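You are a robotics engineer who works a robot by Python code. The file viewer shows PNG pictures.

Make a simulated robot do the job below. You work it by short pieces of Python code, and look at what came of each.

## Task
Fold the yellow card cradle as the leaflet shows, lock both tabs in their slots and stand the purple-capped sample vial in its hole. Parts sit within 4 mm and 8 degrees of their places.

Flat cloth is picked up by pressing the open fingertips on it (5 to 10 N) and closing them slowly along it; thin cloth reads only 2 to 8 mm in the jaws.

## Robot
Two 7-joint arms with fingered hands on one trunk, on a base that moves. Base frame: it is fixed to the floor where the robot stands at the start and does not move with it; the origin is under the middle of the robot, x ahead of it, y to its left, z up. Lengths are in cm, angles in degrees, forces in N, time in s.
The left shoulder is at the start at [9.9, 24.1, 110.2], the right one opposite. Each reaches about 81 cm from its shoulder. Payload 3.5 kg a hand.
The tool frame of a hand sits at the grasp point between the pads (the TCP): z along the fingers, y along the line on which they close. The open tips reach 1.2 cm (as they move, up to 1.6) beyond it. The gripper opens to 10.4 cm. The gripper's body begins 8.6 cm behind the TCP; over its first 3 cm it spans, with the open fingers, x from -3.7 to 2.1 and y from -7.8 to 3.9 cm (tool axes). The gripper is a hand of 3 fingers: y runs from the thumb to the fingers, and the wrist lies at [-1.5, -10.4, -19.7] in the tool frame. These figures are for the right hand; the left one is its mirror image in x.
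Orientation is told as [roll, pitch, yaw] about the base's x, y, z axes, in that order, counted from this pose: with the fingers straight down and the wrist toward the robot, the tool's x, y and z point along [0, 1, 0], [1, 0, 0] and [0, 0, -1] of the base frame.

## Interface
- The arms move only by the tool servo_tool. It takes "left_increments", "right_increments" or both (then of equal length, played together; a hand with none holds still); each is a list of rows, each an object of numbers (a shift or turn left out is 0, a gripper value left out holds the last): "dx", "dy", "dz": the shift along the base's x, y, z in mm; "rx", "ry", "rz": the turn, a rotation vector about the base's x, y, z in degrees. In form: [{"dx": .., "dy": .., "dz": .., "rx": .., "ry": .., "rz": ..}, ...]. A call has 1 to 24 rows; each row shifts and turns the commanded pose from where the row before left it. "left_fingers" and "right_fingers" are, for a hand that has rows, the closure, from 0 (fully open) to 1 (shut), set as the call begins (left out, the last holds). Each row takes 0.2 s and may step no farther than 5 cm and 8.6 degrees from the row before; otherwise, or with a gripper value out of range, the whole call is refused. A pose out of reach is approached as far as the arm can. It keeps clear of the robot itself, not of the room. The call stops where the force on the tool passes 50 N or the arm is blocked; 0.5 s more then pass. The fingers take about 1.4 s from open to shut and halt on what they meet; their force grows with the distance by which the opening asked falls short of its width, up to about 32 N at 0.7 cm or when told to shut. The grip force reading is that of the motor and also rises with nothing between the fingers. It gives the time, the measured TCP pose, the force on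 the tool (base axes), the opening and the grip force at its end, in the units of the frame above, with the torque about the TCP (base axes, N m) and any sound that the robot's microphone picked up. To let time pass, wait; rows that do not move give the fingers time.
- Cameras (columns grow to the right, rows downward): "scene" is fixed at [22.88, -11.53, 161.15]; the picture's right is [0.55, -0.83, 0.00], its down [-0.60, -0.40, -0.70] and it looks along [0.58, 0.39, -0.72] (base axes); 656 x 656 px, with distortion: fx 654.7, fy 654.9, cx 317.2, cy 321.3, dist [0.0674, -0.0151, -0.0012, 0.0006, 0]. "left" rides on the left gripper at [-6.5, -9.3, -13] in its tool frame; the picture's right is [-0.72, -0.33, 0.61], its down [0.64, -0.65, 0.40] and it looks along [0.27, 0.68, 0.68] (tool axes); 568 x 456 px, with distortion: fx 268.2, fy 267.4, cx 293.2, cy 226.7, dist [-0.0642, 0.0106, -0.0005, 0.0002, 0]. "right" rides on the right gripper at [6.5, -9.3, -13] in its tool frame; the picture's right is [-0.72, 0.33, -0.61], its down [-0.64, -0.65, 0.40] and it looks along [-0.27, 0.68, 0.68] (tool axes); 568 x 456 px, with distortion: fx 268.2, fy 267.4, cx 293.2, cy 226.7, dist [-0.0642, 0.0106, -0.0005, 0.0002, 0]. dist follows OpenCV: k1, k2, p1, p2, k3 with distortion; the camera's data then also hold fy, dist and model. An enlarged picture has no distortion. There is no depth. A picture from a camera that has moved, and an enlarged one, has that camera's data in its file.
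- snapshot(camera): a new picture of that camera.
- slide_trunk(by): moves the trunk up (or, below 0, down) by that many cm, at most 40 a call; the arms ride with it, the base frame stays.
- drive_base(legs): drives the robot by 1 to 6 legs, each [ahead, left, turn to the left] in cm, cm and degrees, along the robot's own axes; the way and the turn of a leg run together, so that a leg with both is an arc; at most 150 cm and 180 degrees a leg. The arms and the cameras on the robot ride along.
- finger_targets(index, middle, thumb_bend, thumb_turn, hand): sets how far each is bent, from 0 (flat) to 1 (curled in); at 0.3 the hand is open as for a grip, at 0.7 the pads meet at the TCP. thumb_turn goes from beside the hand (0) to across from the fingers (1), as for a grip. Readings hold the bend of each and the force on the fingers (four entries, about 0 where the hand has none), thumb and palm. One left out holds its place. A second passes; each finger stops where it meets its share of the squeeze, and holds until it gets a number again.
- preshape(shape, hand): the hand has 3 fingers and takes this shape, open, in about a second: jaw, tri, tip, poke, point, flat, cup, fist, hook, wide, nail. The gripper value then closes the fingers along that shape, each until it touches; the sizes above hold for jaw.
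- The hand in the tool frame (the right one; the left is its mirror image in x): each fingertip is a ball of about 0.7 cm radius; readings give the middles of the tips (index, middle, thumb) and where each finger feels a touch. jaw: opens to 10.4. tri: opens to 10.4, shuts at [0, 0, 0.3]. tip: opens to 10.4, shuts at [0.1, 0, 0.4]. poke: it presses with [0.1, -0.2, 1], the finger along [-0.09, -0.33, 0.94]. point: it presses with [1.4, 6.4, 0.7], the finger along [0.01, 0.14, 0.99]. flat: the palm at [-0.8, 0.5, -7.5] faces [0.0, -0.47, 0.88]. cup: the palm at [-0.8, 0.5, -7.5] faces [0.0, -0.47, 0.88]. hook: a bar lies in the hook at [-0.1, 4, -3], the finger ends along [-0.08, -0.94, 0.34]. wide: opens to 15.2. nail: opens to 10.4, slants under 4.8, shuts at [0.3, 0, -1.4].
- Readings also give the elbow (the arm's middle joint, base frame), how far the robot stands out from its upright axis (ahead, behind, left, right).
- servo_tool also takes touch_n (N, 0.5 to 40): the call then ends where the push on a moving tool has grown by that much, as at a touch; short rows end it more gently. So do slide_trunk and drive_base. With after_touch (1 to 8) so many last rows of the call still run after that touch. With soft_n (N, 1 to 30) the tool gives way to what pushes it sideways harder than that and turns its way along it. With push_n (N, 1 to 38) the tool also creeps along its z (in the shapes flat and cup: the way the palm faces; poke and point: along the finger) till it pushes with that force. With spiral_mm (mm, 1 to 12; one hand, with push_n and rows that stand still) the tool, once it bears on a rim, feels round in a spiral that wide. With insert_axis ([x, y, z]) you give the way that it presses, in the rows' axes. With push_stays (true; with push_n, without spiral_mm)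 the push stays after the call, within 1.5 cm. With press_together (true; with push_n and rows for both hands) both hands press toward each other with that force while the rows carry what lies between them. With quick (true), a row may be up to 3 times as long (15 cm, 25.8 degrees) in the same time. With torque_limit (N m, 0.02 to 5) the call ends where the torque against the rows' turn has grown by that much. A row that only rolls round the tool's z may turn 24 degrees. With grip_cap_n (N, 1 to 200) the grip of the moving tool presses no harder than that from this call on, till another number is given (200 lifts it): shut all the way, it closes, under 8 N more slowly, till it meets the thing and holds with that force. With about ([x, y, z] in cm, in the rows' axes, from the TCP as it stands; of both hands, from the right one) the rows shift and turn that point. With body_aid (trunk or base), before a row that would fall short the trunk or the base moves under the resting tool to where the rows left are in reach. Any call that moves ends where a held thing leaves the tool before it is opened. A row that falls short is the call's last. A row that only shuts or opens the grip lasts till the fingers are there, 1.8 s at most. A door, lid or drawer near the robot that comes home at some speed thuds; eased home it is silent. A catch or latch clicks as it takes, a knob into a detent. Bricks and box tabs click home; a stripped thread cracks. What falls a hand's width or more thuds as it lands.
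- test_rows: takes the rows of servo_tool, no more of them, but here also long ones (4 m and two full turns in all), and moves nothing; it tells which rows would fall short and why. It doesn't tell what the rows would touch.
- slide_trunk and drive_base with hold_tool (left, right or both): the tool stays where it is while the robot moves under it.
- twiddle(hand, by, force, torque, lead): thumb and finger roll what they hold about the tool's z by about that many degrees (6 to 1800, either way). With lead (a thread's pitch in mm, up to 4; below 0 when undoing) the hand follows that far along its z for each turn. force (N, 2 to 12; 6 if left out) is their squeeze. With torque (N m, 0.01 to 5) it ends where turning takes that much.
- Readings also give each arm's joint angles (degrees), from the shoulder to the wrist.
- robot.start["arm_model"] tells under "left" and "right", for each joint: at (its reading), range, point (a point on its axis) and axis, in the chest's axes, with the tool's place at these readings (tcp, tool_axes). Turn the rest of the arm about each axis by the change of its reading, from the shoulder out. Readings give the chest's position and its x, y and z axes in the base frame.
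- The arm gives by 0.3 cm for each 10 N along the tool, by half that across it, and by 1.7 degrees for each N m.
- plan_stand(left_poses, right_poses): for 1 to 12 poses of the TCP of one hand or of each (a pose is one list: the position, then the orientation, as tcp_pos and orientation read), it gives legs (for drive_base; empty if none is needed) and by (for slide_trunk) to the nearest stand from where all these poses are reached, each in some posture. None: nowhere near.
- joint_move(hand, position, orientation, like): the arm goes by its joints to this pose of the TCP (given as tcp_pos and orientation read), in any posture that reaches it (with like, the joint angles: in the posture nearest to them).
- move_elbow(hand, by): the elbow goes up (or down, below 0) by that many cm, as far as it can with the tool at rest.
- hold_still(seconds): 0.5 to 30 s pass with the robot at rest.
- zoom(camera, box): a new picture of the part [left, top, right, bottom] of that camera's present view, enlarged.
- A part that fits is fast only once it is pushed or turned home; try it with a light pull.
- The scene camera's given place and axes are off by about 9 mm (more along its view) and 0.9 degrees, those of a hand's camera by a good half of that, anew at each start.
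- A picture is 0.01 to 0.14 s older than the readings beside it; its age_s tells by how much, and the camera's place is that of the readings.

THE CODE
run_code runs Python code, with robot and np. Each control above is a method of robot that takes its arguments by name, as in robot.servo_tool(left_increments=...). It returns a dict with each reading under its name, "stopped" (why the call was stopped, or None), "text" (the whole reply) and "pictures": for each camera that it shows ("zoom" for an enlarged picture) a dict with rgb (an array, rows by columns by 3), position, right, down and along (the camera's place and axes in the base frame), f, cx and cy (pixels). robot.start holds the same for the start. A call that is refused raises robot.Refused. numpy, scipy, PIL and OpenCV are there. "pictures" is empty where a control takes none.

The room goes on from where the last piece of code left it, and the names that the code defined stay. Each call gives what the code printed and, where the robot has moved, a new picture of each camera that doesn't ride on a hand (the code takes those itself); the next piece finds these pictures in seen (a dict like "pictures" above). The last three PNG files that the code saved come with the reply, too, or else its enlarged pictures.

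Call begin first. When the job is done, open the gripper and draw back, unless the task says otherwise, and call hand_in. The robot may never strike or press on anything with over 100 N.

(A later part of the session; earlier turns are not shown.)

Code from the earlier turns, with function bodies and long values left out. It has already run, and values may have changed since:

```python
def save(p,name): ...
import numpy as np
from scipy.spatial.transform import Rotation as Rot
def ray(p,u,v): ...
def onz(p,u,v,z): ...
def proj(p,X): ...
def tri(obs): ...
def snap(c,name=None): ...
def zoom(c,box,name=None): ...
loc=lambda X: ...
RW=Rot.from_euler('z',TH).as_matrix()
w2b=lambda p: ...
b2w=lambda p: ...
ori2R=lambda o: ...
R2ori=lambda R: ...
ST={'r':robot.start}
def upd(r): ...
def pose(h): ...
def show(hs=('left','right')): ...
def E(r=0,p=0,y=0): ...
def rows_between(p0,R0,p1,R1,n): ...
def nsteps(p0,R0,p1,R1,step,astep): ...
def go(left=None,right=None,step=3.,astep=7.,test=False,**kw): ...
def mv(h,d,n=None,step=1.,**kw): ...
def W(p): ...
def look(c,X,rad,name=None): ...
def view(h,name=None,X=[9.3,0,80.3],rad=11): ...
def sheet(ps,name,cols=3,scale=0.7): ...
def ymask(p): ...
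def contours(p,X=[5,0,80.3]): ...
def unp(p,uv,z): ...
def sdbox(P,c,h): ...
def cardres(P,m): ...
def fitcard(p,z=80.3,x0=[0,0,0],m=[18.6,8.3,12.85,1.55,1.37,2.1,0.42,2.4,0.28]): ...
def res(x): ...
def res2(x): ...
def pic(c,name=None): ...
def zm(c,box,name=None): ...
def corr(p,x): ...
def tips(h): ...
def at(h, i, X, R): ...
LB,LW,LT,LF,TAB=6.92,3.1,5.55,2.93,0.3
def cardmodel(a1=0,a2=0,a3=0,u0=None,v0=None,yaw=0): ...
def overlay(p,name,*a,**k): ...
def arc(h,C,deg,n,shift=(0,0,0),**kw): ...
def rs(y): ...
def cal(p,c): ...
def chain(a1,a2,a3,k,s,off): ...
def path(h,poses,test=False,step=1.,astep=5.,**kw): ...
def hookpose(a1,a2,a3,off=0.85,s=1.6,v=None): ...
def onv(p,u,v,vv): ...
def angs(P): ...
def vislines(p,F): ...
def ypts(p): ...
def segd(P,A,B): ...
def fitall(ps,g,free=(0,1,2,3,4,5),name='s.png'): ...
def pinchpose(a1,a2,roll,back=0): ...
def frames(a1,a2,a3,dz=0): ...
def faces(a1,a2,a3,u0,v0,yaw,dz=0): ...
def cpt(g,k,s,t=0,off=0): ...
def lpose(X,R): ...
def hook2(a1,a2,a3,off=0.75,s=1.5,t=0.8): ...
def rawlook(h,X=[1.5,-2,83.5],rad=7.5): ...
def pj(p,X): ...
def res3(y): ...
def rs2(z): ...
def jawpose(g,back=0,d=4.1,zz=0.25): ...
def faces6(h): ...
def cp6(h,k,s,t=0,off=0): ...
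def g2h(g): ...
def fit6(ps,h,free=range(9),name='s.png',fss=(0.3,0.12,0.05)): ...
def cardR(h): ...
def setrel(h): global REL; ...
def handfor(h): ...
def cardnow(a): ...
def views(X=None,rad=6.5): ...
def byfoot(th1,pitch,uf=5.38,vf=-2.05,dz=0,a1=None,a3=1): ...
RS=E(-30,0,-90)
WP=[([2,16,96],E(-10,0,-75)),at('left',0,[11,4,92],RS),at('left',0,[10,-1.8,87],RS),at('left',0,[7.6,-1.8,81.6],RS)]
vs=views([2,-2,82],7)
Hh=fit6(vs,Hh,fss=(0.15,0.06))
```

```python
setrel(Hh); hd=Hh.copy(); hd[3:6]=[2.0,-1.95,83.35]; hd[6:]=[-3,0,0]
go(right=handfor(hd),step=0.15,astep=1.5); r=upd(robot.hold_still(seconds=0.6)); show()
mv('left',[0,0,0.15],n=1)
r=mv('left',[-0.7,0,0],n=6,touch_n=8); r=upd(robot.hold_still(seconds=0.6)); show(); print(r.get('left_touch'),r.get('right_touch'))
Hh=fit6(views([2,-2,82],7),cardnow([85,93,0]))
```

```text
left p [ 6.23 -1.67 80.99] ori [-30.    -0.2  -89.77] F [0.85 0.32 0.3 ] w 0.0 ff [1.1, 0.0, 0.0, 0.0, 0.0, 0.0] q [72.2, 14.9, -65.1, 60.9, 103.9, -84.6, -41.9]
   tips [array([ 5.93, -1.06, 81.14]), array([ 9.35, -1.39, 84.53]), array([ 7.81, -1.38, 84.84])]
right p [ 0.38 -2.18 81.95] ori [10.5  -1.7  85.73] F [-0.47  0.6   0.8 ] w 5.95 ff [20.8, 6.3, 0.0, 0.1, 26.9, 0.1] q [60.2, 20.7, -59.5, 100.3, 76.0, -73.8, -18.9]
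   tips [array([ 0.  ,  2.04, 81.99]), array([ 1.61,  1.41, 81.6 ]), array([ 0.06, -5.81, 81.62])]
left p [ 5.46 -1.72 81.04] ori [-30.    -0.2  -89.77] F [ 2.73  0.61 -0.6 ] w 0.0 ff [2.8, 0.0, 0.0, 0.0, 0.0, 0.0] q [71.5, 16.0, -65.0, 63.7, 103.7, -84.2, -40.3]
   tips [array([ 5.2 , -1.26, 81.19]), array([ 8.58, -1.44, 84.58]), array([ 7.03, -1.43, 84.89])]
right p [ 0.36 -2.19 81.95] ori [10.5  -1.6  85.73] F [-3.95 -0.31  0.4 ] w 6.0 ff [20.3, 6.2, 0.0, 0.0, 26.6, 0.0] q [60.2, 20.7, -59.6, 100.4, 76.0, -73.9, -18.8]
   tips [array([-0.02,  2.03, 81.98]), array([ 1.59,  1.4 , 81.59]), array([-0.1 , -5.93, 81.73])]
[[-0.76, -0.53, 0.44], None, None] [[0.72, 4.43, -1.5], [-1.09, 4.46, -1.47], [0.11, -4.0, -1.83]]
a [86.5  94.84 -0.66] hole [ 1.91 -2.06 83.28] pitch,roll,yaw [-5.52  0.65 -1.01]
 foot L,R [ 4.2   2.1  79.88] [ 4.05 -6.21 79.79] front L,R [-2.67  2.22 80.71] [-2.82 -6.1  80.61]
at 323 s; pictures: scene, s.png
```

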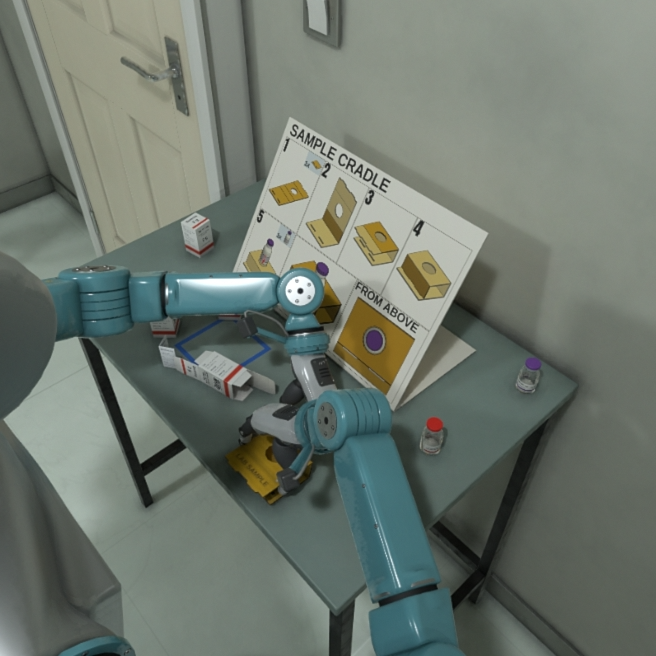

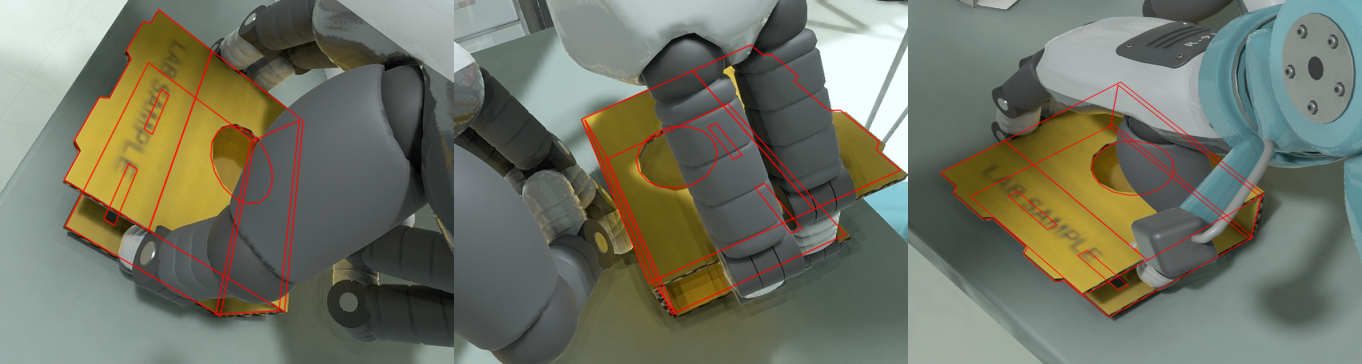

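```python
t=tips('left')[0]; RS=E(-38,0,-90)
go(left=at('left',0,t+[0,0,-0.2],RS),step=0.2,astep=2); show(['left'])
for k in range(2):
    r=mv('left',[-0.33,0,0],n=4,touch_n=8); r=upd(robot.hold_still(seconds=0.8)); show(); print(r.get('left_touch'))
Hh=fit6(views([2,-2,82],7),cardnow([75,108,0]))
```

```text
left p [ 5.5  -1.64 80.87] ori [-38.2    0.   -90.17] F [ 1.66 -0.81 -0.7 ] w 0.0 ff [1.7, 0.1, 0.0, 0.0, 0.0, 0.0] q [72.7, 10.3, -64.7, 50.0, 107.2, -91.0, -43.8]
   tips [array([ 5.27, -0.95, 81.08]), array([ 9.1 , -1.4 , 83.93]), array([ 7.61, -1.38, 84.45])]
left p [ 5.07 -1.74 80.92] ori [-38.1    0.1  -90.27] F [ 2.39 -0.82 -1.5 ] w 0.0 ff [2.8, 0.0, 0.1, 0.0, 0.1, 0.0] q [72.3, 11.0, -64.6, 51.8, 107.1, -90.6, -42.8]
   tips [array([ 4.88, -1.22, 81.08]), array([ 8.66, -1.51, 83.99]), array([ 7.18, -1.48, 84.51])]
right p [ 0.36 -2.22 81.93] ori [10.5  -1.6  85.63] F [-1.52 -0.5   0.7 ] w 6.01 ff [20.1, 6.4, 0.0, 0.0, 27.2, 0.0] q [60.2, 20.7, -59.6, 100.4, 75.9, -73.9, -18.7]
   tips [array([-0.01,  2.  , 81.96]), array([ 1.59,  1.37, 81.57]), array([-0.01, -6.03, 81.56])]
[[-0.84, -0.49, 0.31], None, None]
left p [ 4.87 -1.72 80.83] ori [-38.1    0.   -90.27] F [ 3.74 -0.88 -1.5 ] w 0.0 ff [4.1, 0.0, 0.1, 0.1, 0.1, 0.0] q [71.8, 11.5, -64.6, 53.3, 107.0, -90.2, -42.1]
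   tips [array([ 4.63, -0.95, 81.14]), array([ 8.46, -1.49, 83.9 ]), array([ 6.98, -1.46, 84.42])]
right p [ 0.36 -2.04 81.92] ori [10.5  -1.7  85.83] F [-3.52  0.42  0.8 ] w 6.01 ff [20.5, 6.8, 0.0, 0.0, 27.1, 0.0] q [60.2, 20.6, -59.6, 100.4, 76.0, -73.9, -18.9]
   tips [array([-0.08,  2.19, 81.89]), array([ 1.57,  1.56, 81.57]), array([-0.02, -5.69, 81.64])]
[[-0.91, -0.72, 0.01], None, None]
a [ 70.28 108.21   1.04] hole [ 1.93 -1.89 83.14] pitch,roll,yaw [-7.13 -0.29 -0.76]
 foot L,R [ 3.42  2.24 79.85] [ 3.31 -6.08 79.89] front L,R [-3.47  2.33 80.52] [-3.58 -5.99 80.56]
at 329 s; pictures: scene, s.png
```

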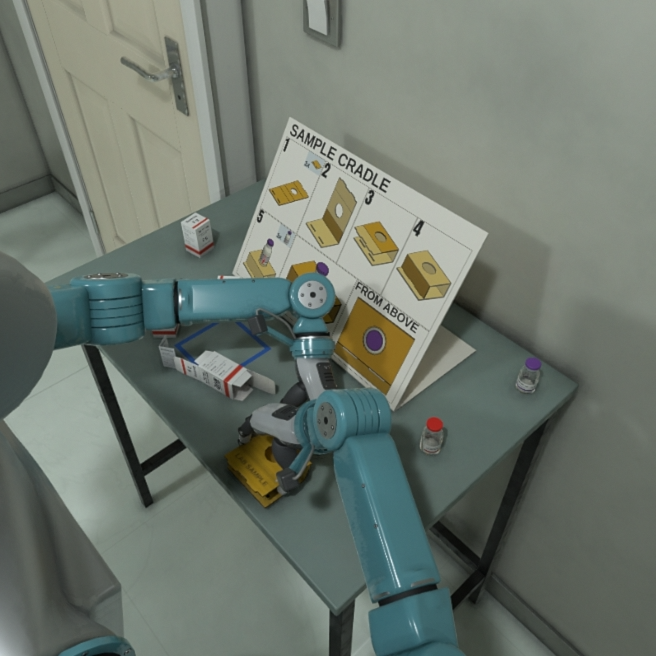

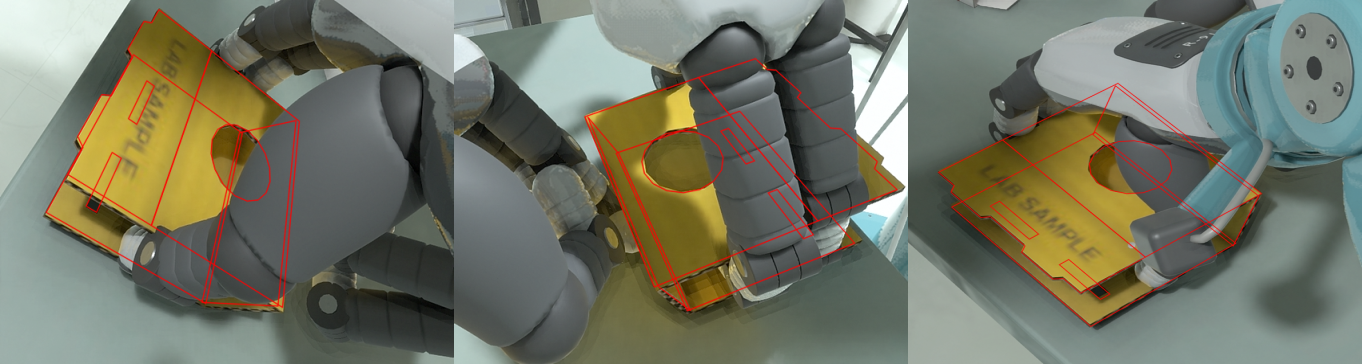

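```python
mv('left',[3,0,0.5],n=10); mv('left',[3,2,5],step=1.5)
path('left',[([12,6,93],E(-20,0,-85)),([2,15,95],E(-5,0,-70)),([-3,13,90],E(0,-10,-65))],step=2,astep=6)
mv('right',[0,0,0.6],n=3); r=upd(robot.hold_still(seconds=1)); show(); print(r.get('right_touch'))
Hh=fit6(views([1,-2,82.5],7),cardnow([88,80,0]))
```

```text
left p [-3.08 12.71 89.95] ori [ -0.4  -10.   -64.97] F [-0.56 -0.25  1.4 ] w 0.0 ff [0.0, 0.1, 0.0, 0.2, 0.0, 0.1] q [61.0, 76.6, -58.7, 138.3, 84.5, -44.4, -8.2]
   tips [array([-3.47, 12.65, 89.66]), array([-2.65, 14.07, 94.46]), array([-3.98, 13.38, 93.96])]
right p [ 0.5  -2.18 82.59] ori [10.5  -1.6  85.63] F [0.33 0.71 0.3 ] w 6.12 ff [19.6, 6.2, 0.0, 0.0, 25.7, 0.0] q [60.6, 20.6, -59.3, 100.7, 76.3, -74.4, -18.3]
   tips [array([ 0.19,  2.1 , 82.49]), array([ 1.83,  1.38, 82.2 ]), array([-0.01, -5.95, 82.34])]
[[0.65, 4.42, -1.51], [-1.09, 4.56, -1.49], [0.11, -4.09, -1.91]]
a [91.55 78.82  0.8 ] hole [ 2.02 -2.   83.86] pitch,roll,yaw [-4.16 -0.55 -1.23]
 foot L,R [ 5.29  2.06 80.41] [ 5.11 -6.26 80.49] front L,R [-1.6   2.2  79.76] [-1.77 -6.11 79.84]
at 338 s; pictures: scene, s.png
```

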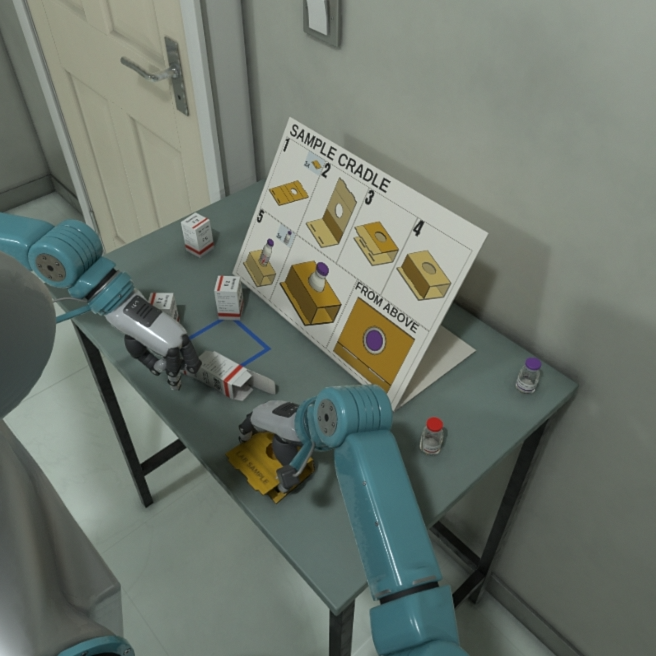

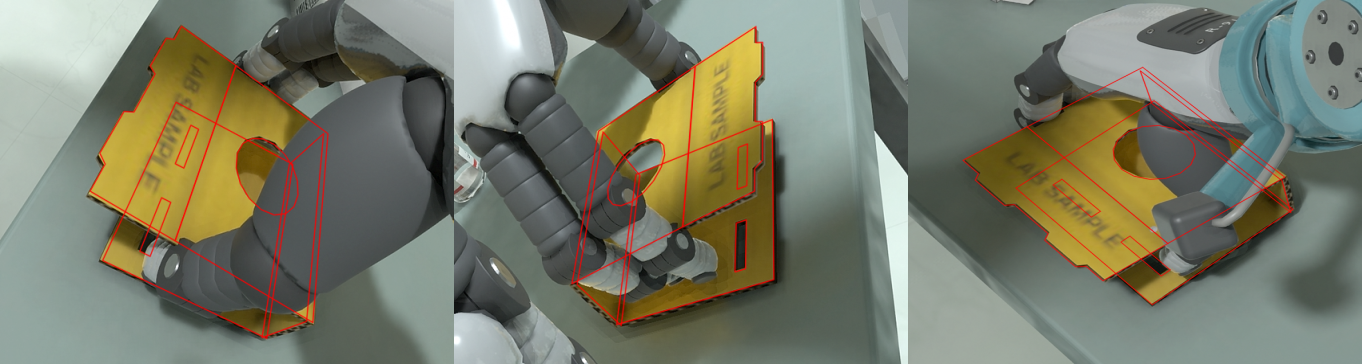

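```python
setrel(Hh); hd=Hh.copy(); hd[3:6]=[6.0,-3.5,84.5]; hd[6:]=[-8,0,0]; hd[:3]=[90,78,0.8]
mv('right',[0,0,0.8],n=2); go(right=handfor(hd),step=0.7,astep=2); show(['right'])
Hh=fit6(views(rad=7),cardnow([90,78,0.8])); setrel(Hh)
print('touch in card frame',[ (cardR(Hh).T@(pose('right')[0]+pose('right')[1]@np.array(t)-Hh[3:6])) for t in ST['r']['right_touch']],[cardR(Hh).T@(t-Hh[3:6]) for t in tips('right')])
TP=np.array([-0.25,0.3,0.3])
def wpush(a3,R,s=2.4,off=0.8,t=0.5,h=None):
    h=(Hh if h is None else h).copy(); h[2]=a3; return (cp6(h,3,s,t,off)-R@TP,R)
for RP in (E(40,0,-85),E(35,0,-70),E(40,10,-90)):
    print(path('left',[wpush(0,RP,off=4),wpush(0,RP),wpush(45,RP),wpush(88,RP,2.1)],test=True))
```

```text
right p [ 4.41 -3.58 83.45] ori [14.4  -1.8  86.63] F [-0.05  0.61 -0.8 ] w 6.04 ff [20.1, 6.4, 0.0, 0.0, 26.7, 0.0] q [64.5, 18.2, -56.3, 87.5, 84.3, -78.4, -27.6]
   tips [array([ 4.01,  0.69, 83.41]), array([ 5.46,  0.06, 83.05]), array([ 4.25, -7.31, 83.11])]
a [89.69 76.79 -1.68] hole [ 6.03 -3.39 84.6 ] pitch,roll,yaw [-7.55 -0.63  1.21]
 foot L,R [ 9.04  0.79 80.97] [ 9.22 -7.52 81.07] front L,R [ 2.16  0.64 80.25] [ 2.34 -7.68 80.35]
touch in card frame [array([-1.65,  4.19,  0.4 ]), array([0.02, 4.22, 0.11]), array([-1.54, -4.16,  0.3 ])] [array([-1.76,  4.14, -1.39]), array([-0.3 ,  3.47, -1.56]), array([-1.65, -3.87, -1.77])]
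every row is in reach
left fingertips at the last pose, as now bent (base frame): [[61.9, 20.9, 83.0], [59.7, 21.5, 87.6], [58.9, 21.6, 86.1]]
every row is in reach
left fingertips at the last pose, as now bent (base frame): [[61.8, 20.9, 83.0], [59.9, 20.9, 87.7], [59.0, 20.8, 86.4]]
every row is in reach
left fingertips at the last pose, as now bent (base frame): [[61.9, 20.9, 83.0], [59.6, 20.9, 87.6], [58.9, 21.3, 86.2]]
at 341 s; pictures: scene, s.png
```

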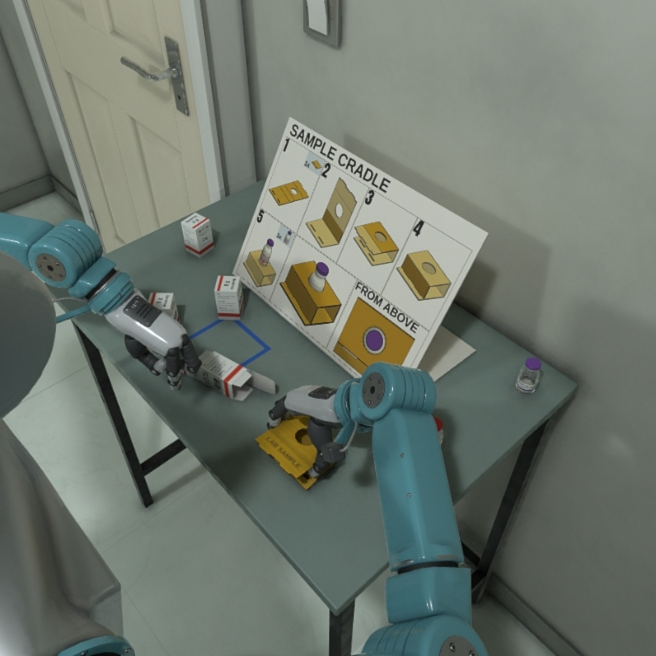

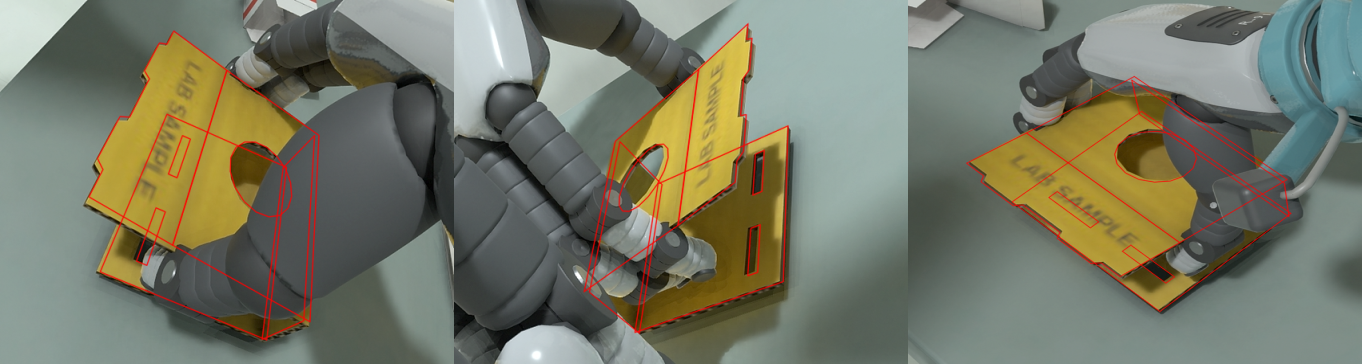

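```python
RP=E(40,0,-85)
p0=wpush(0,RP,off=4); path('left',[(p0[0]+[-3,5,1.5],E(20,0,-78)),p0],step=1.5,astep=5); go(left=wpush(0,RP,off=1.2),step=0.7); show(['left']); print(ST['r']['left_fingertips'])
path('left',[wpush(a,RP,2.45) for a in (0,10,20,30,40)],step=0.2,touch_n=6); r=upd(robot.hold_still(seconds=0.8)); show(); print(r.get('left_touch'),r.get('right_touch'))
H2=fit6(views(rad=7),cardnow([90,77,40]))
```

```text
left p [ 0.96 -2.48 86.88] ori [ 40.1    0.   -84.87] F [ 0.32 -0.43 -1.1 ] w 0.0 ff [0.0, 0.1, 0.0, 0.0, 0.0, 0.0] q [67.6, 34.6, -81.2, 137.9, 20.6, -71.2, 2.1]
   tips [array([ 0.83, -2.33, 86.43]), array([-1.33, -2.43, 91.02]), array([-2.14, -2.49, 89.67])]
[[-0.38, -0.16, 0.27], [0.93, -0.25, -4.63], [-0.56, -0.27, -4.12]]
left p [ 0.9  -2.74 84.75] ori [ 40.     0.2  -85.37] F [ 0.29 -0.34  2.1 ] w 0.0 ff [1.9, 0.1, 0.1, 0.0, 0.0, 0.0] q [64.9, 34.5, -83.0, 136.0, 16.9, -68.6, 1.6]
   tips [array([ 1.01, -2.8 , 84.41]), array([-1.37, -2.69, 88.9 ]), array([-2.19, -2.73, 87.55])]
right p [ 4.4  -3.71 83.38] ori [14.2  -2.   86.73] F [-0.29  0.34 -1.8 ] w 6.01 ff [21.3, 4.1, 0.0, 0.0, 25.7, 0.1] q [64.4, 18.4, -56.4, 88.1, 84.1, -78.2, -27.4]
   tips [array([ 4.1 ,  0.55, 83.33]), array([ 5.56, -0.2 , 82.98]), array([ 4.04, -7.39, 83.01])]
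[[-0.51, 0.4, 1.11], None, None] [[0.55, 4.4, -1.37], [-1.07, 4.57, -2.08], [0.14, -3.87, -1.94]]
a [78.68 87.45 16.29] hole [ 6.48 -3.29 84.7 ] pitch,roll,yaw [ 9.43 -0.06 -1.12]
 foot L,R [10.02  0.8  82.  ] [ 9.86 -7.51 82.01] front L,R [ 3.66  0.93 79.27] [ 3.5  -7.39 79.28]
at 349 s; pictures: scene, s.png
```

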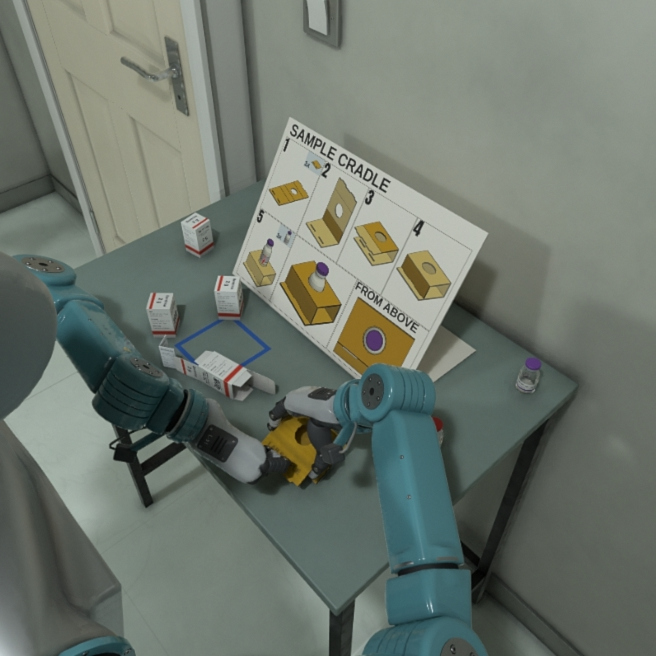

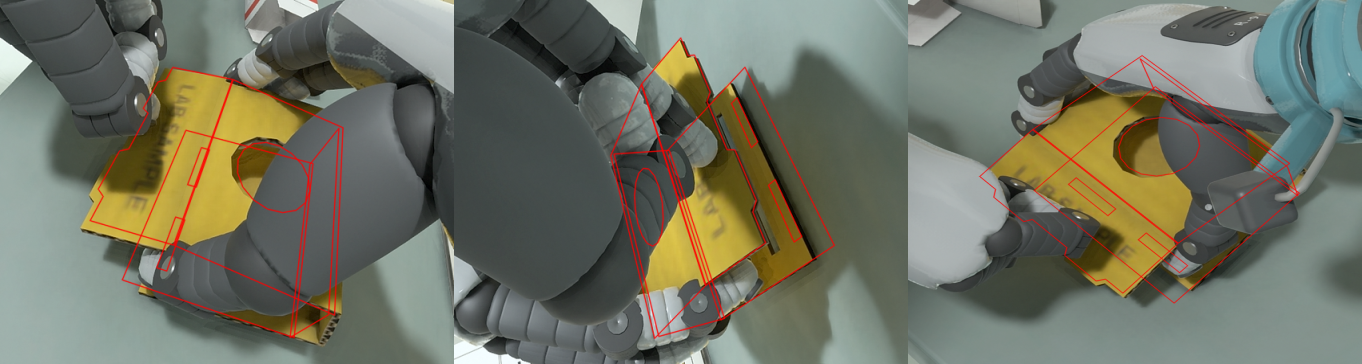

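```python
vs=views([5,-3.5,83],7)
def rot_about(h,dp,a):
    h=h.copy(); P=cp6(h,2,4.4); h[6]+=dp; h[:3]=a; h[3:6]+=P-cp6(h,2,4.4); return h
H2=fit6(vs,rot_about(Hh,24,[92,80,14]),fss=(0.2,0.1,0.05))
```

```text
a [93.48 79.43  5.51] hole [ 6.32 -3.39 84.86] pitch,roll,yaw [15.71  0.57  0.25]
 foot L,R [10.42  0.81 82.76] [10.45 -7.51 82.68] front L,R [ 4.04  0.81 80.08] [ 4.07 -7.51 80.  ]
at 349 s; pictures: s.png
```

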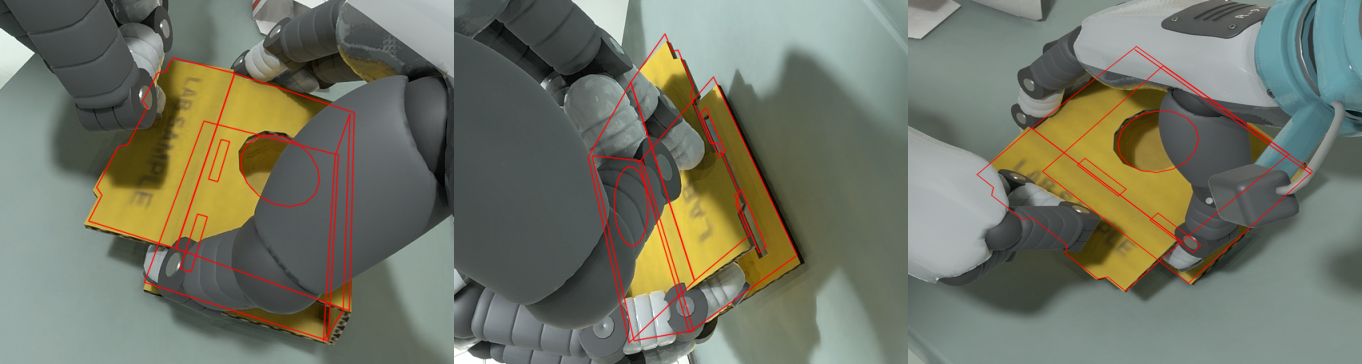

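```python
mv('left',[-0.5,0,2.5],n=5); mv('left',[-2,9,3],step=2)
go(left=([-4,14,91],E(0,-5,-70)),step=2)
mv('right',[0,0,0.5],n=2)
H2=fit6(views([5,-3.5,83],7),np.r_[90,77,1,H2[3:6]+[0,0,0.5],H2[6:]]); setrel(H2)
hd=g2h(np.array([H2[0],H2[1],1,-0.5,-4,0])); hd[5]+=0.6
print(R2ori(handfor(hd)[1])); go(right=handfor(hd),step=0.5,astep=3); show(['right'])
H3=fit6(views(rad=7),cardnow(H2[:3]),name='s2.png')
```

```text
a [91.3  77.28 -2.7 ] hole [ 6.16 -3.46 85.5 ] pitch,roll,yaw [10.31  0.8   0.22]
 foot L,R [10.15  0.75 83.08] [10.19 -7.57 82.97] front L,R [ 3.73  0.76 80.52] [ 3.76 -7.55 80.41]
[35.93  0.21 86.22]
right p [ 1.4  -4.3  83.53] ori [36.1   0.4  86.33] F [ 0.21  0.37 -0.3 ] w 5.98 ff [21.5, 5.7, 0.0, 0.1, 27.1, 0.0] q [64.1, 14.1, -54.8, 74.6, 96.6, -88.5, -25.0]
   tips [array([ 1.1 ,  0.06, 83.62]), array([ 2.39, -0.83, 82.6 ]), array([ 0.95, -7.95, 83.5 ])]
a [90.15 76.71 -1.29] hole [ 3.52 -3.99 84.51] pitch,roll,yaw [-11.13   0.17  -0.21]
 foot L,R [ 6.4   0.17 80.76] [ 6.37 -8.15 80.73] front L,R [-0.51  0.2  80.51] [-0.54 -8.12 80.49]
at 355 s; pictures: scene, s.png, s2.png
```

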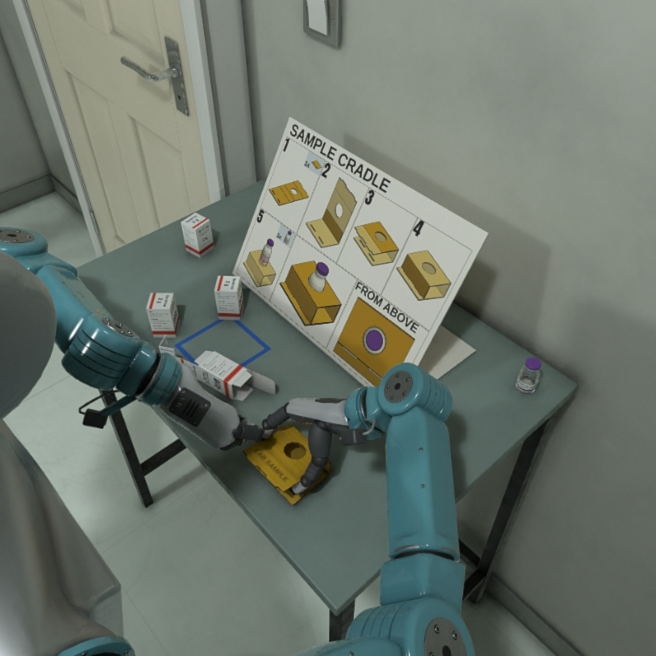

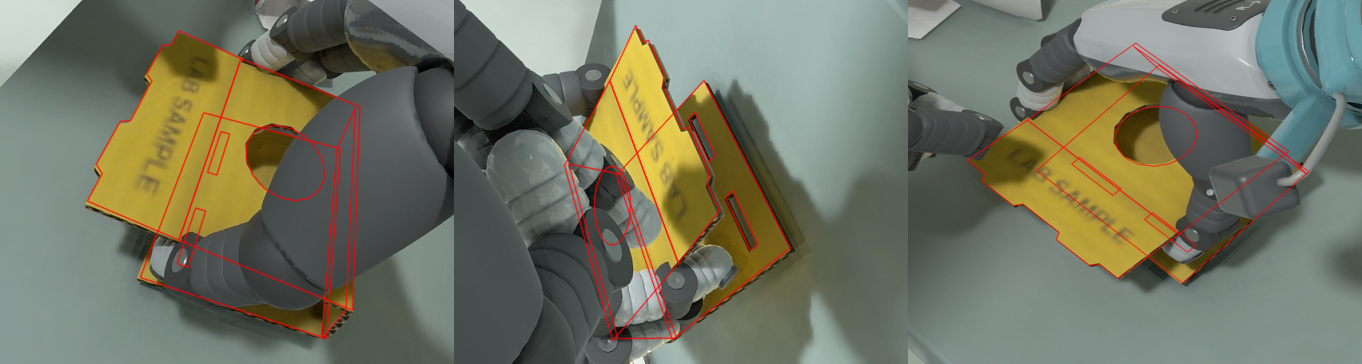

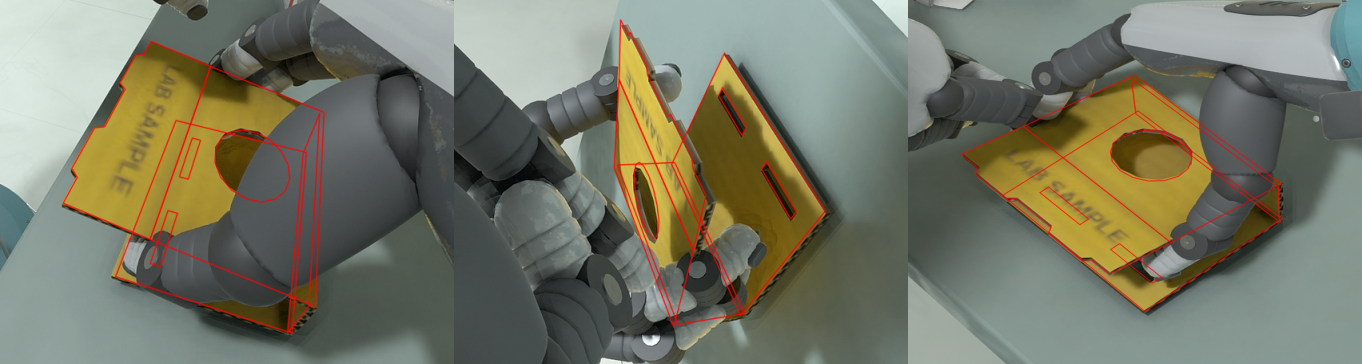

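```python
show(['left'])
_go=go
def go(left=None,right=None,**kw):
    r=_go(left=left,right=right,**kw)
    if not kw.get('test'):
        for h,t in(('left',left),('right',right)):
            if t is not None and np.linalg.norm(pose(h)[0]-np.array(t[0]))>0.6: print('!! short',h,pose(h)[0],t[0],r['text'].split('\n')[-1][:200])
    return r
p,R=pose('left'); go(left=(p+[1,6,3],E(20,0,-78)),step=1.5); go(left=([-1,13,92],E(0,-5,-72)),step=2); show(['left'])
r=mv('right',[0,0,-0.65],n=7,touch_n=2.5); show(['right'])
r=mv('right',[0,0,0],n=7,right_fingers=0.0); show(['right'])
p,R=pose('right'); go(right=(p-R[:,2]*6,None),step=0.8)
vs=views([3,-4,82.5],7); g=fitall(vs,[90,77,0,-0.5,-4,0])
```

```text
left p [-0.28  1.05 88.37] ori [ 37.1   -0.4  -84.57] F [-0.72 -0.81  0.2 ] w 0.0 ff [0.0, 0.0, 0.1, 0.0, 0.0, 0.1] q [69.4, 43.0, -78.5, 143.8, 27.7, -69.1, 2.5]
   tips [array([-0.37,  0.93, 88.01]), array([-2.35,  1.14, 92.62]), array([-3.23,  1.06, 91.32])]
left p [-1.09 12.94 92.01] ori [ -0.2   -5.2  -72.07] F [ 0.27 -0.24  0.  ] w 0.0 ff [0.0, 0.1, 0.0, 0.0, 0.0, 0.0] q [73.8, 70.0, -63.0, 130.8, 94.9, -55.7, -16.5]
   tips [array([-1.33, 12.73, 91.79]), array([-0.4 , 13.87, 96.6 ]), array([-1.81, 13.39, 96.09])]
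right p [ 1.38 -4.21 82.88] ori [35.9   0.5  86.33] F [-0.57 -0.98  0.2 ] w 5.98 ff [21.8, 5.4, 0.0, 0.0, 27.1, 0.0] q [63.7, 13.9, -55.0, 73.9, 96.2, -88.1, -25.9]
   tips [array([ 1.07,  0.15, 82.96]), array([ 2.33, -0.69, 81.89]), array([ 1.03, -7.97, 82.75])]
right p [ 1.38 -4.21 82.87] ori [35.9   0.5  86.33] F [ 0.17 -0.27  0.6 ] w 9.41 ff [0.1, 0.0, 0.0, 0.0, 0.0, 0.1] q [63.7, 13.9, -55.0, 73.9, 96.2, -88.1, -25.9]
   tips [array([ 1.12,  1.67, 82.85]), array([ 2.52,  1.51, 81.79]), array([  0.92, -10.11,  82.87])]
fit a1,a2,a3,u0,v0,yaw [88.72 79.68 -0.46 -0.64 -4.04 -0.02]
at 368 s; pictures: scene, s.png
```

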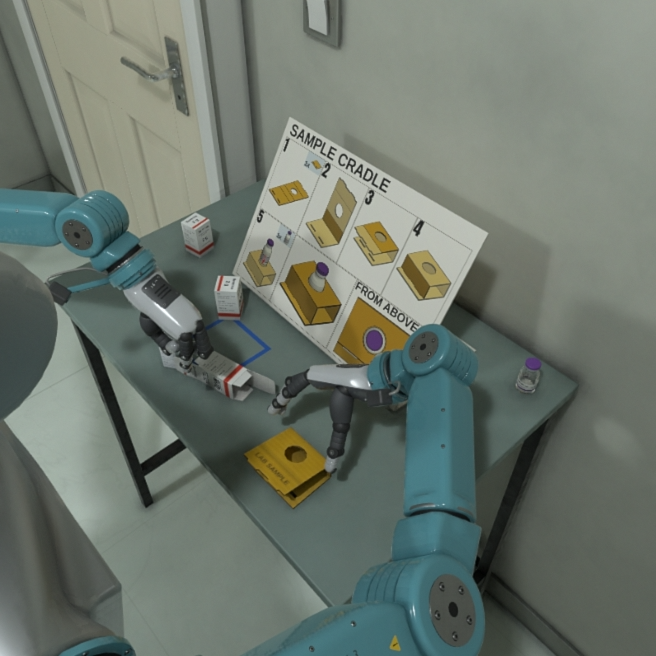

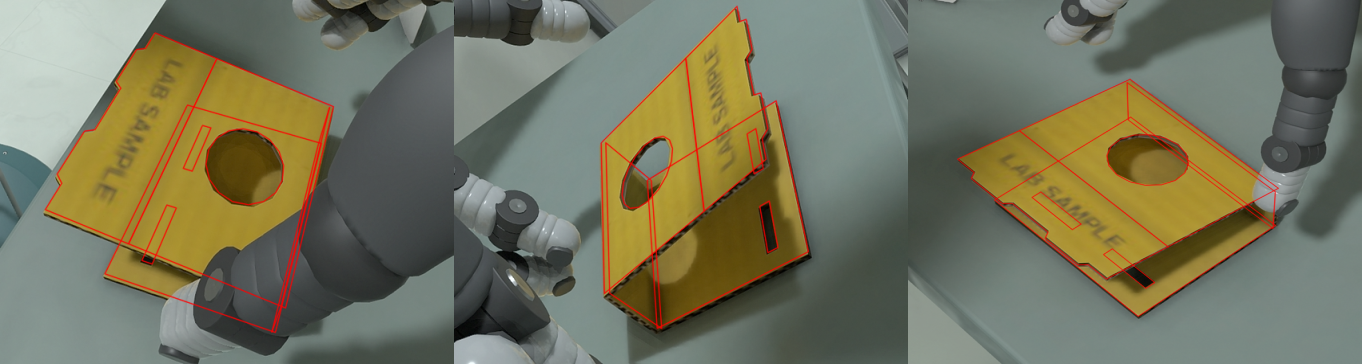

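```python
G=np.array([89.5,78.5,0,*g[3:]])
go(right=([6,-13,92],E(5,0,80)),step=2); upd(robot.preshape(shape='poke',hand='right'))
go(right=([8,-13,86.5],E(0,-30,75)),step=1.5)
upd(robot.preshape(shape='flat',hand='left')); upd(robot.hold_still(seconds=0.6))
RL=E(12,-8,-72); XF=cpt(G,0,LB-0.13-1.05,4.16-1.5); XF[2]=81.05
ax=np.array([np.cos(np.radians(72))*0.82,-np.sin(np.radians(72))*0.82,-0.57])
print(XF,go(left=lpose(XF,RL),test=True))
go(left=lpose(XF-ax*6+[0,0,2],RL),step=1.5); go(left=lpose(XF-ax*3,RL),step=0.8); show(['left'])
a=look('right',[4,0,82],5); b=look('scene',[3,4,82],9); c=look('left',[3,6,82],8); sheet([a,b,c],'s.png',3,0.8)
```

```text
[ 5.1  -1.38 81.05] every row is in reach
left fingertips at the last pose, as now bent (base frame): [[62.9, 22.5, 80.6], [65.1, 21.4, 81.0], [59.2, 26.2, 82.0]]
left p [ 0.62 10.42 79.23] ori [ 12.1   -7.8  -71.87] F [-0.95  0.06 -0.3 ] w 0.0 ff [0.0, 0.0, 0.0, 0.1, 0.0, 0.0] q [56.3, 63.3, -73.1, 128.1, 53.7, -37.3, -8.0]
   tips [array([ 1.94,  1.37, 82.29]), array([ 4.45,  0.9 , 82.74]), array([-2.46,  4.11, 83.74])]
at 380 s; pictures: scene, s.png
```

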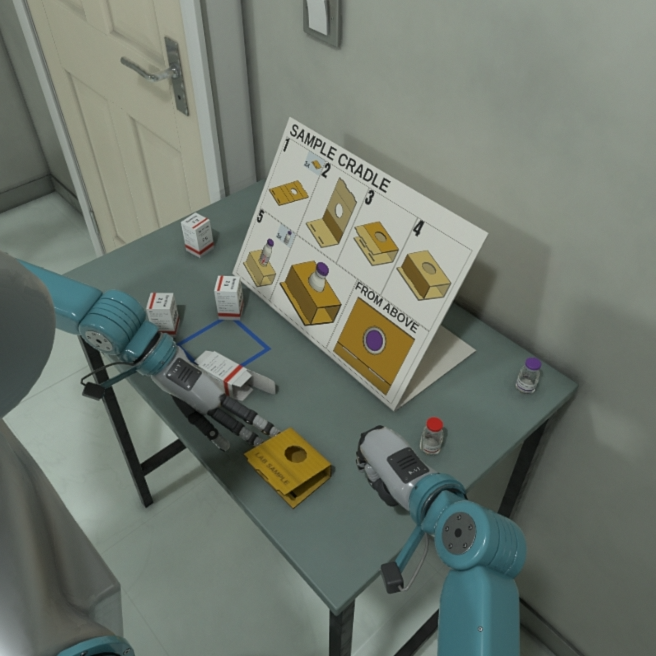

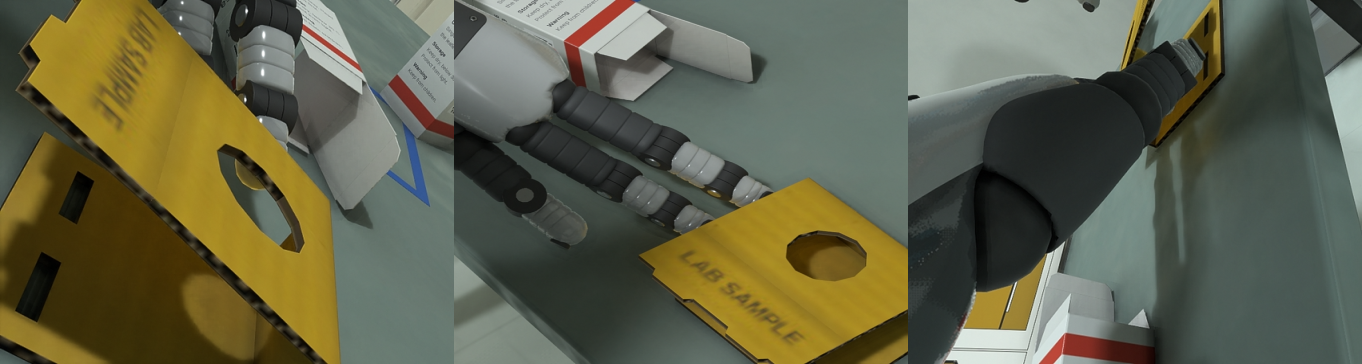

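```python
RL=E(2,-8,-72)
go(left=lpose(XF-ax*2.6+[0,0,-0.5],RL),step=0.4,astep=3); show(['left'])
go(left=lpose(XF-ax*0.6+[0,0,-0.1],RL),step=0.3); go(left=lpose(XF+[0,0,0.05],RL),step=0.2); show(['left'])
r=mv('left',[0,0,-0.9],n=9,touch_n=2.5); show(['left'])
r=mv('left',[0,0,0],n=8,push_n=10,push_stays=True,insert_axis=[0,0,-1]); show(['left']); print(r.get('left_touch'))
vs=views([3,-3,82.5],7); g=fitall(vs,G)
```

```text
left p [ 0.34 10.05 78.51] ori [  2.2   -8.   -71.87] F [-0.13  0.48  0.1 ] w 0.0 ff [0.0, 0.0, 0.0, 0.1, 0.1, 0.0] q [60.1, 61.6, -74.9, 121.5, 74.0, -37.6, -19.3]
   tips [array([ 1.97,  1.14, 81.85]), array([ 4.51,  0.62, 81.91]), array([-2.09,  4.08, 83.81])]
left p [ 1.02  7.88 77.76] ori [  1.9   -8.   -72.17] F [ 0.09  0.85 -0.1 ] w 0.0 ff [0.0, 0.0, 0.1, 0.0, 0.0, 0.0] q [61.9, 57.4, -77.5, 119.2, 71.2, -37.4, -16.3]
   tips [array([ 2.65, -1.07, 81.09]), array([ 5.15, -1.56, 81.16]), array([-1.42,  1.93, 83.08])]
STOPPED: stopped in row 9 (left hand): the force on the tool changed by as much as was asked; the commanded pose now lies on the row's line, as far along as the tool got
left p [ 1.02  7.97 77.05] ori [  1.9   -8.7  -72.17] F [-0.26 -0.58  2.  ] w 9.6 ff [0.4, 1.6, 0.0, 0.0, 0.0, 0.0] q [60.8, 57.2, -77.7, 118.3, 71.2, -35.8, -17.5]
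   tips [array([ 2.53, -1.06, 80.86]), array([ 5.17, -1.5 , 80.81]), array([-1.44,  2.08, 82.43])]
left p [ 1.21  7.78 76.8 ] ori [  2.5  -10.1  -72.27] F [-1.51  3.02  9.5 ] w 0.0 ff [1.5, 8.6, 0.1, 0.0, 0.0, 0.0] q [59.9, 57.3, -77.8, 117.7, 71.3, -33.6, -19.0]
   tips [array([ 2.79, -1.35, 80.94]), array([ 5.19, -1.61, 80.77]), array([-1.34,  2.  , 82.25])]
[[-1.18, 9.53, -1.82], [0.96, 10.65, -1.59], None]
fit a1,a2,a3,u0,v0,yaw [88.21 80.38 -0.85 -0.68 -4.23  0.49]
at 388 s; pictures: scene, s.png
```

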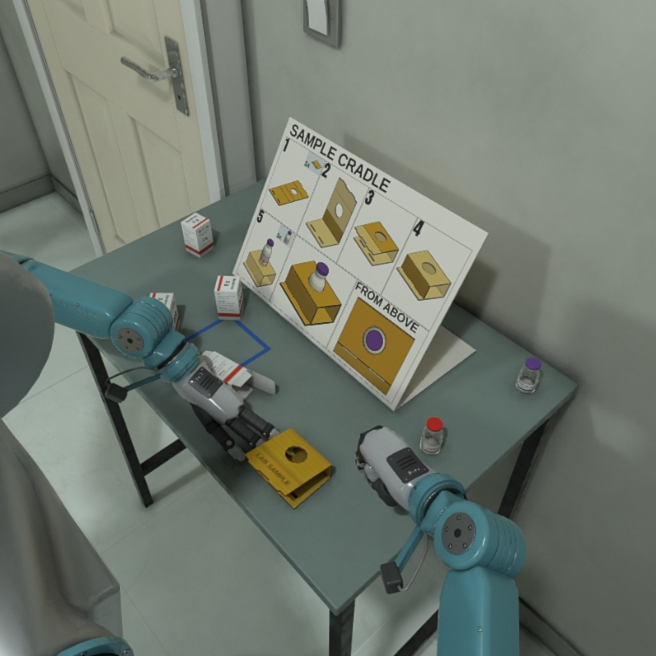

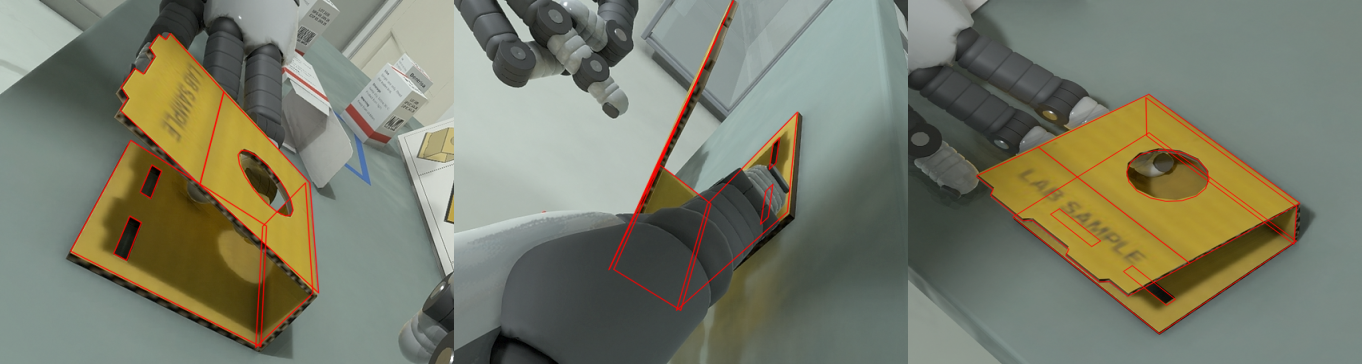

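```python
def turn_about(h,C,dR,n,**kw):
    p,R=pose(h); ab=RW@(np.array(C,float)-p); rv=RW@Rot.from_matrix(dR).as_rotvec(degrees=True)/n
    rows=[dict(rx=float(rv[0]),ry=float(rv[1]),rz=float(rv[2])) for _ in range(n)]+[dict(dx=0)]*2
    return upd(robot.servo_tool(**{h+'_increments':rows},about=[float(a) for a in ab],**kw))
G=g.copy()
r=turn_about('left',tips('left')[1],E(8,0,-72)@RL.T,10,push_n=10,push_stays=True,insert_axis=[0,0,-1]); RL=E(8,0,-72)
r=upd(robot.hold_still(seconds=0.8)); show(['left']); print(r.get('left_touch'))
vs=views([3,-3,82.5],7); g=fitall(vs,G); look('scene',[4,0.5,83],4,'z1.png');
```

```text
left p [ 1.31  8.24 78.27] ori [  8.5   -2.4  -72.27] F [-0.74 -1.54 11.3 ] w 0.0 ff [2.0, 9.6, 0.0, 0.1, 0.0, 0.0] q [62.3, 55.4, -76.7, 123.7, 56.7, -45.8, -6.0]
   tips [array([ 2.79, -1.34, 80.8 ]), array([ 5.34, -1.53, 80.68]), array([-1.46,  1.65, 82.58])]
[[-1.31, 9.55, -1.88], [1.02, 10.55, -1.51], None]
fit a1,a2,a3,u0,v0,yaw [87.99 80.17 -0.79 -0.67 -4.22  0.58]
at 392 s; pictures: scene, s.png, z1.png
```

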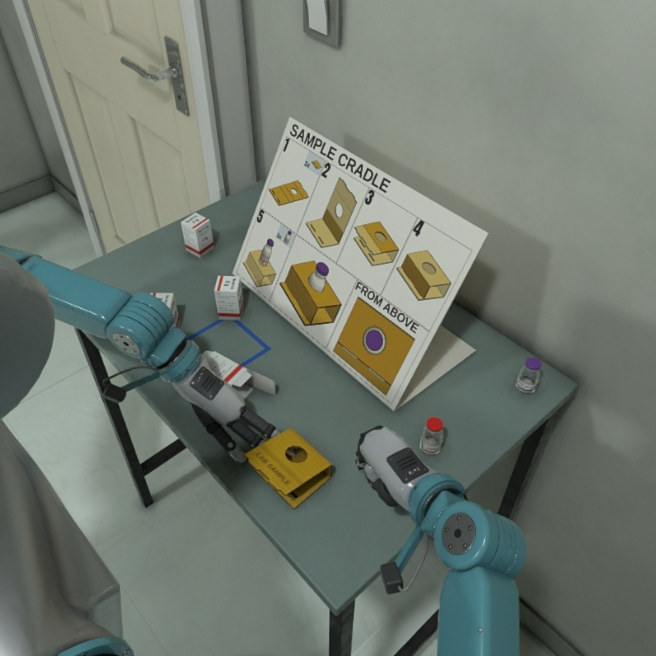

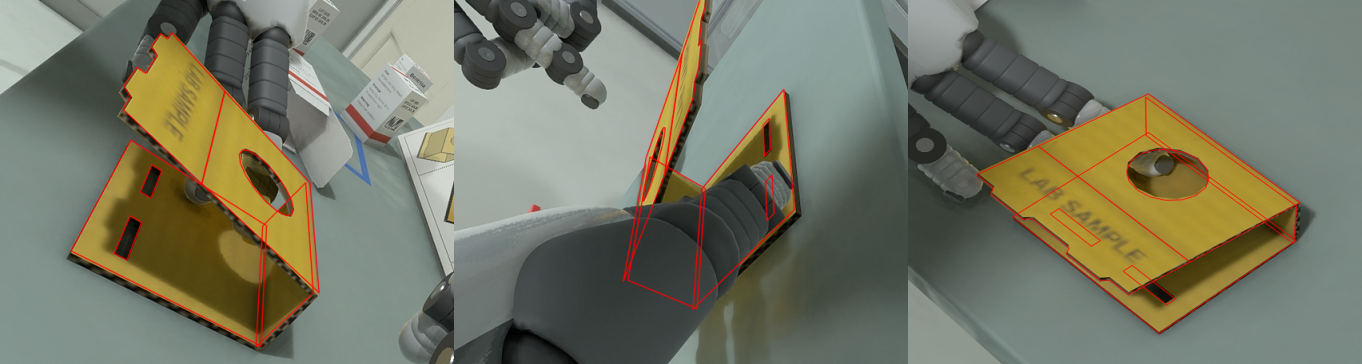

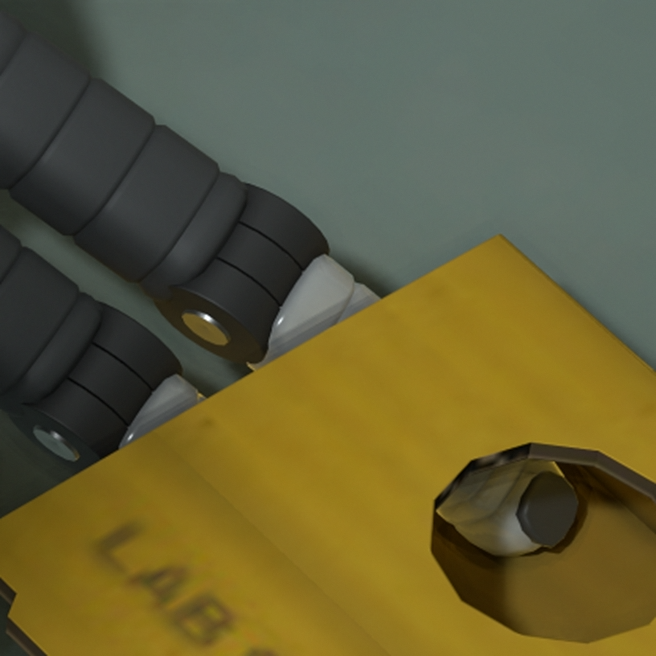

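```python
for pit in (3,6):
    Rn=E(8+pit*0.7,pit,-72)
    r=turn_about('left',tips('left')[1],Rn@RL.T,5,push_n=10,push_stays=True,insert_axis=[0,0,-1]); RL=Rn
    r=upd(robot.hold_still(seconds=0.8)); show(['left']); print(r.get('left_touch'))
    vs=views([3,-3,82.5],7); g=fitall(vs,g)
    if g[0]+g[1]<166.5: break
```

```text
left p [ 1.27  8.23 78.71] ori [ 10.3    0.6  -72.27] F [-0.12  0.07 11.1 ] w 0.0 ff [1.2, 9.7, 0.1, 0.0, 0.0, 0.0] q [63.7, 54.2, -76.8, 125.2, 54.1, -50.8, -3.5]
   tips [array([ 2.6 , -1.58, 80.81]), array([ 5.27, -1.66, 80.59]), array([-1.55,  1.39, 82.58])]
[[-1.36, 9.7, -1.93], [1.12, 10.57, -1.48], None]
fit a1,a2,a3,u0,v0,yaw [86.53 77.41 -0.59 -0.66 -4.22  0.53]
at 394 s; pictures: scene, s.png
```

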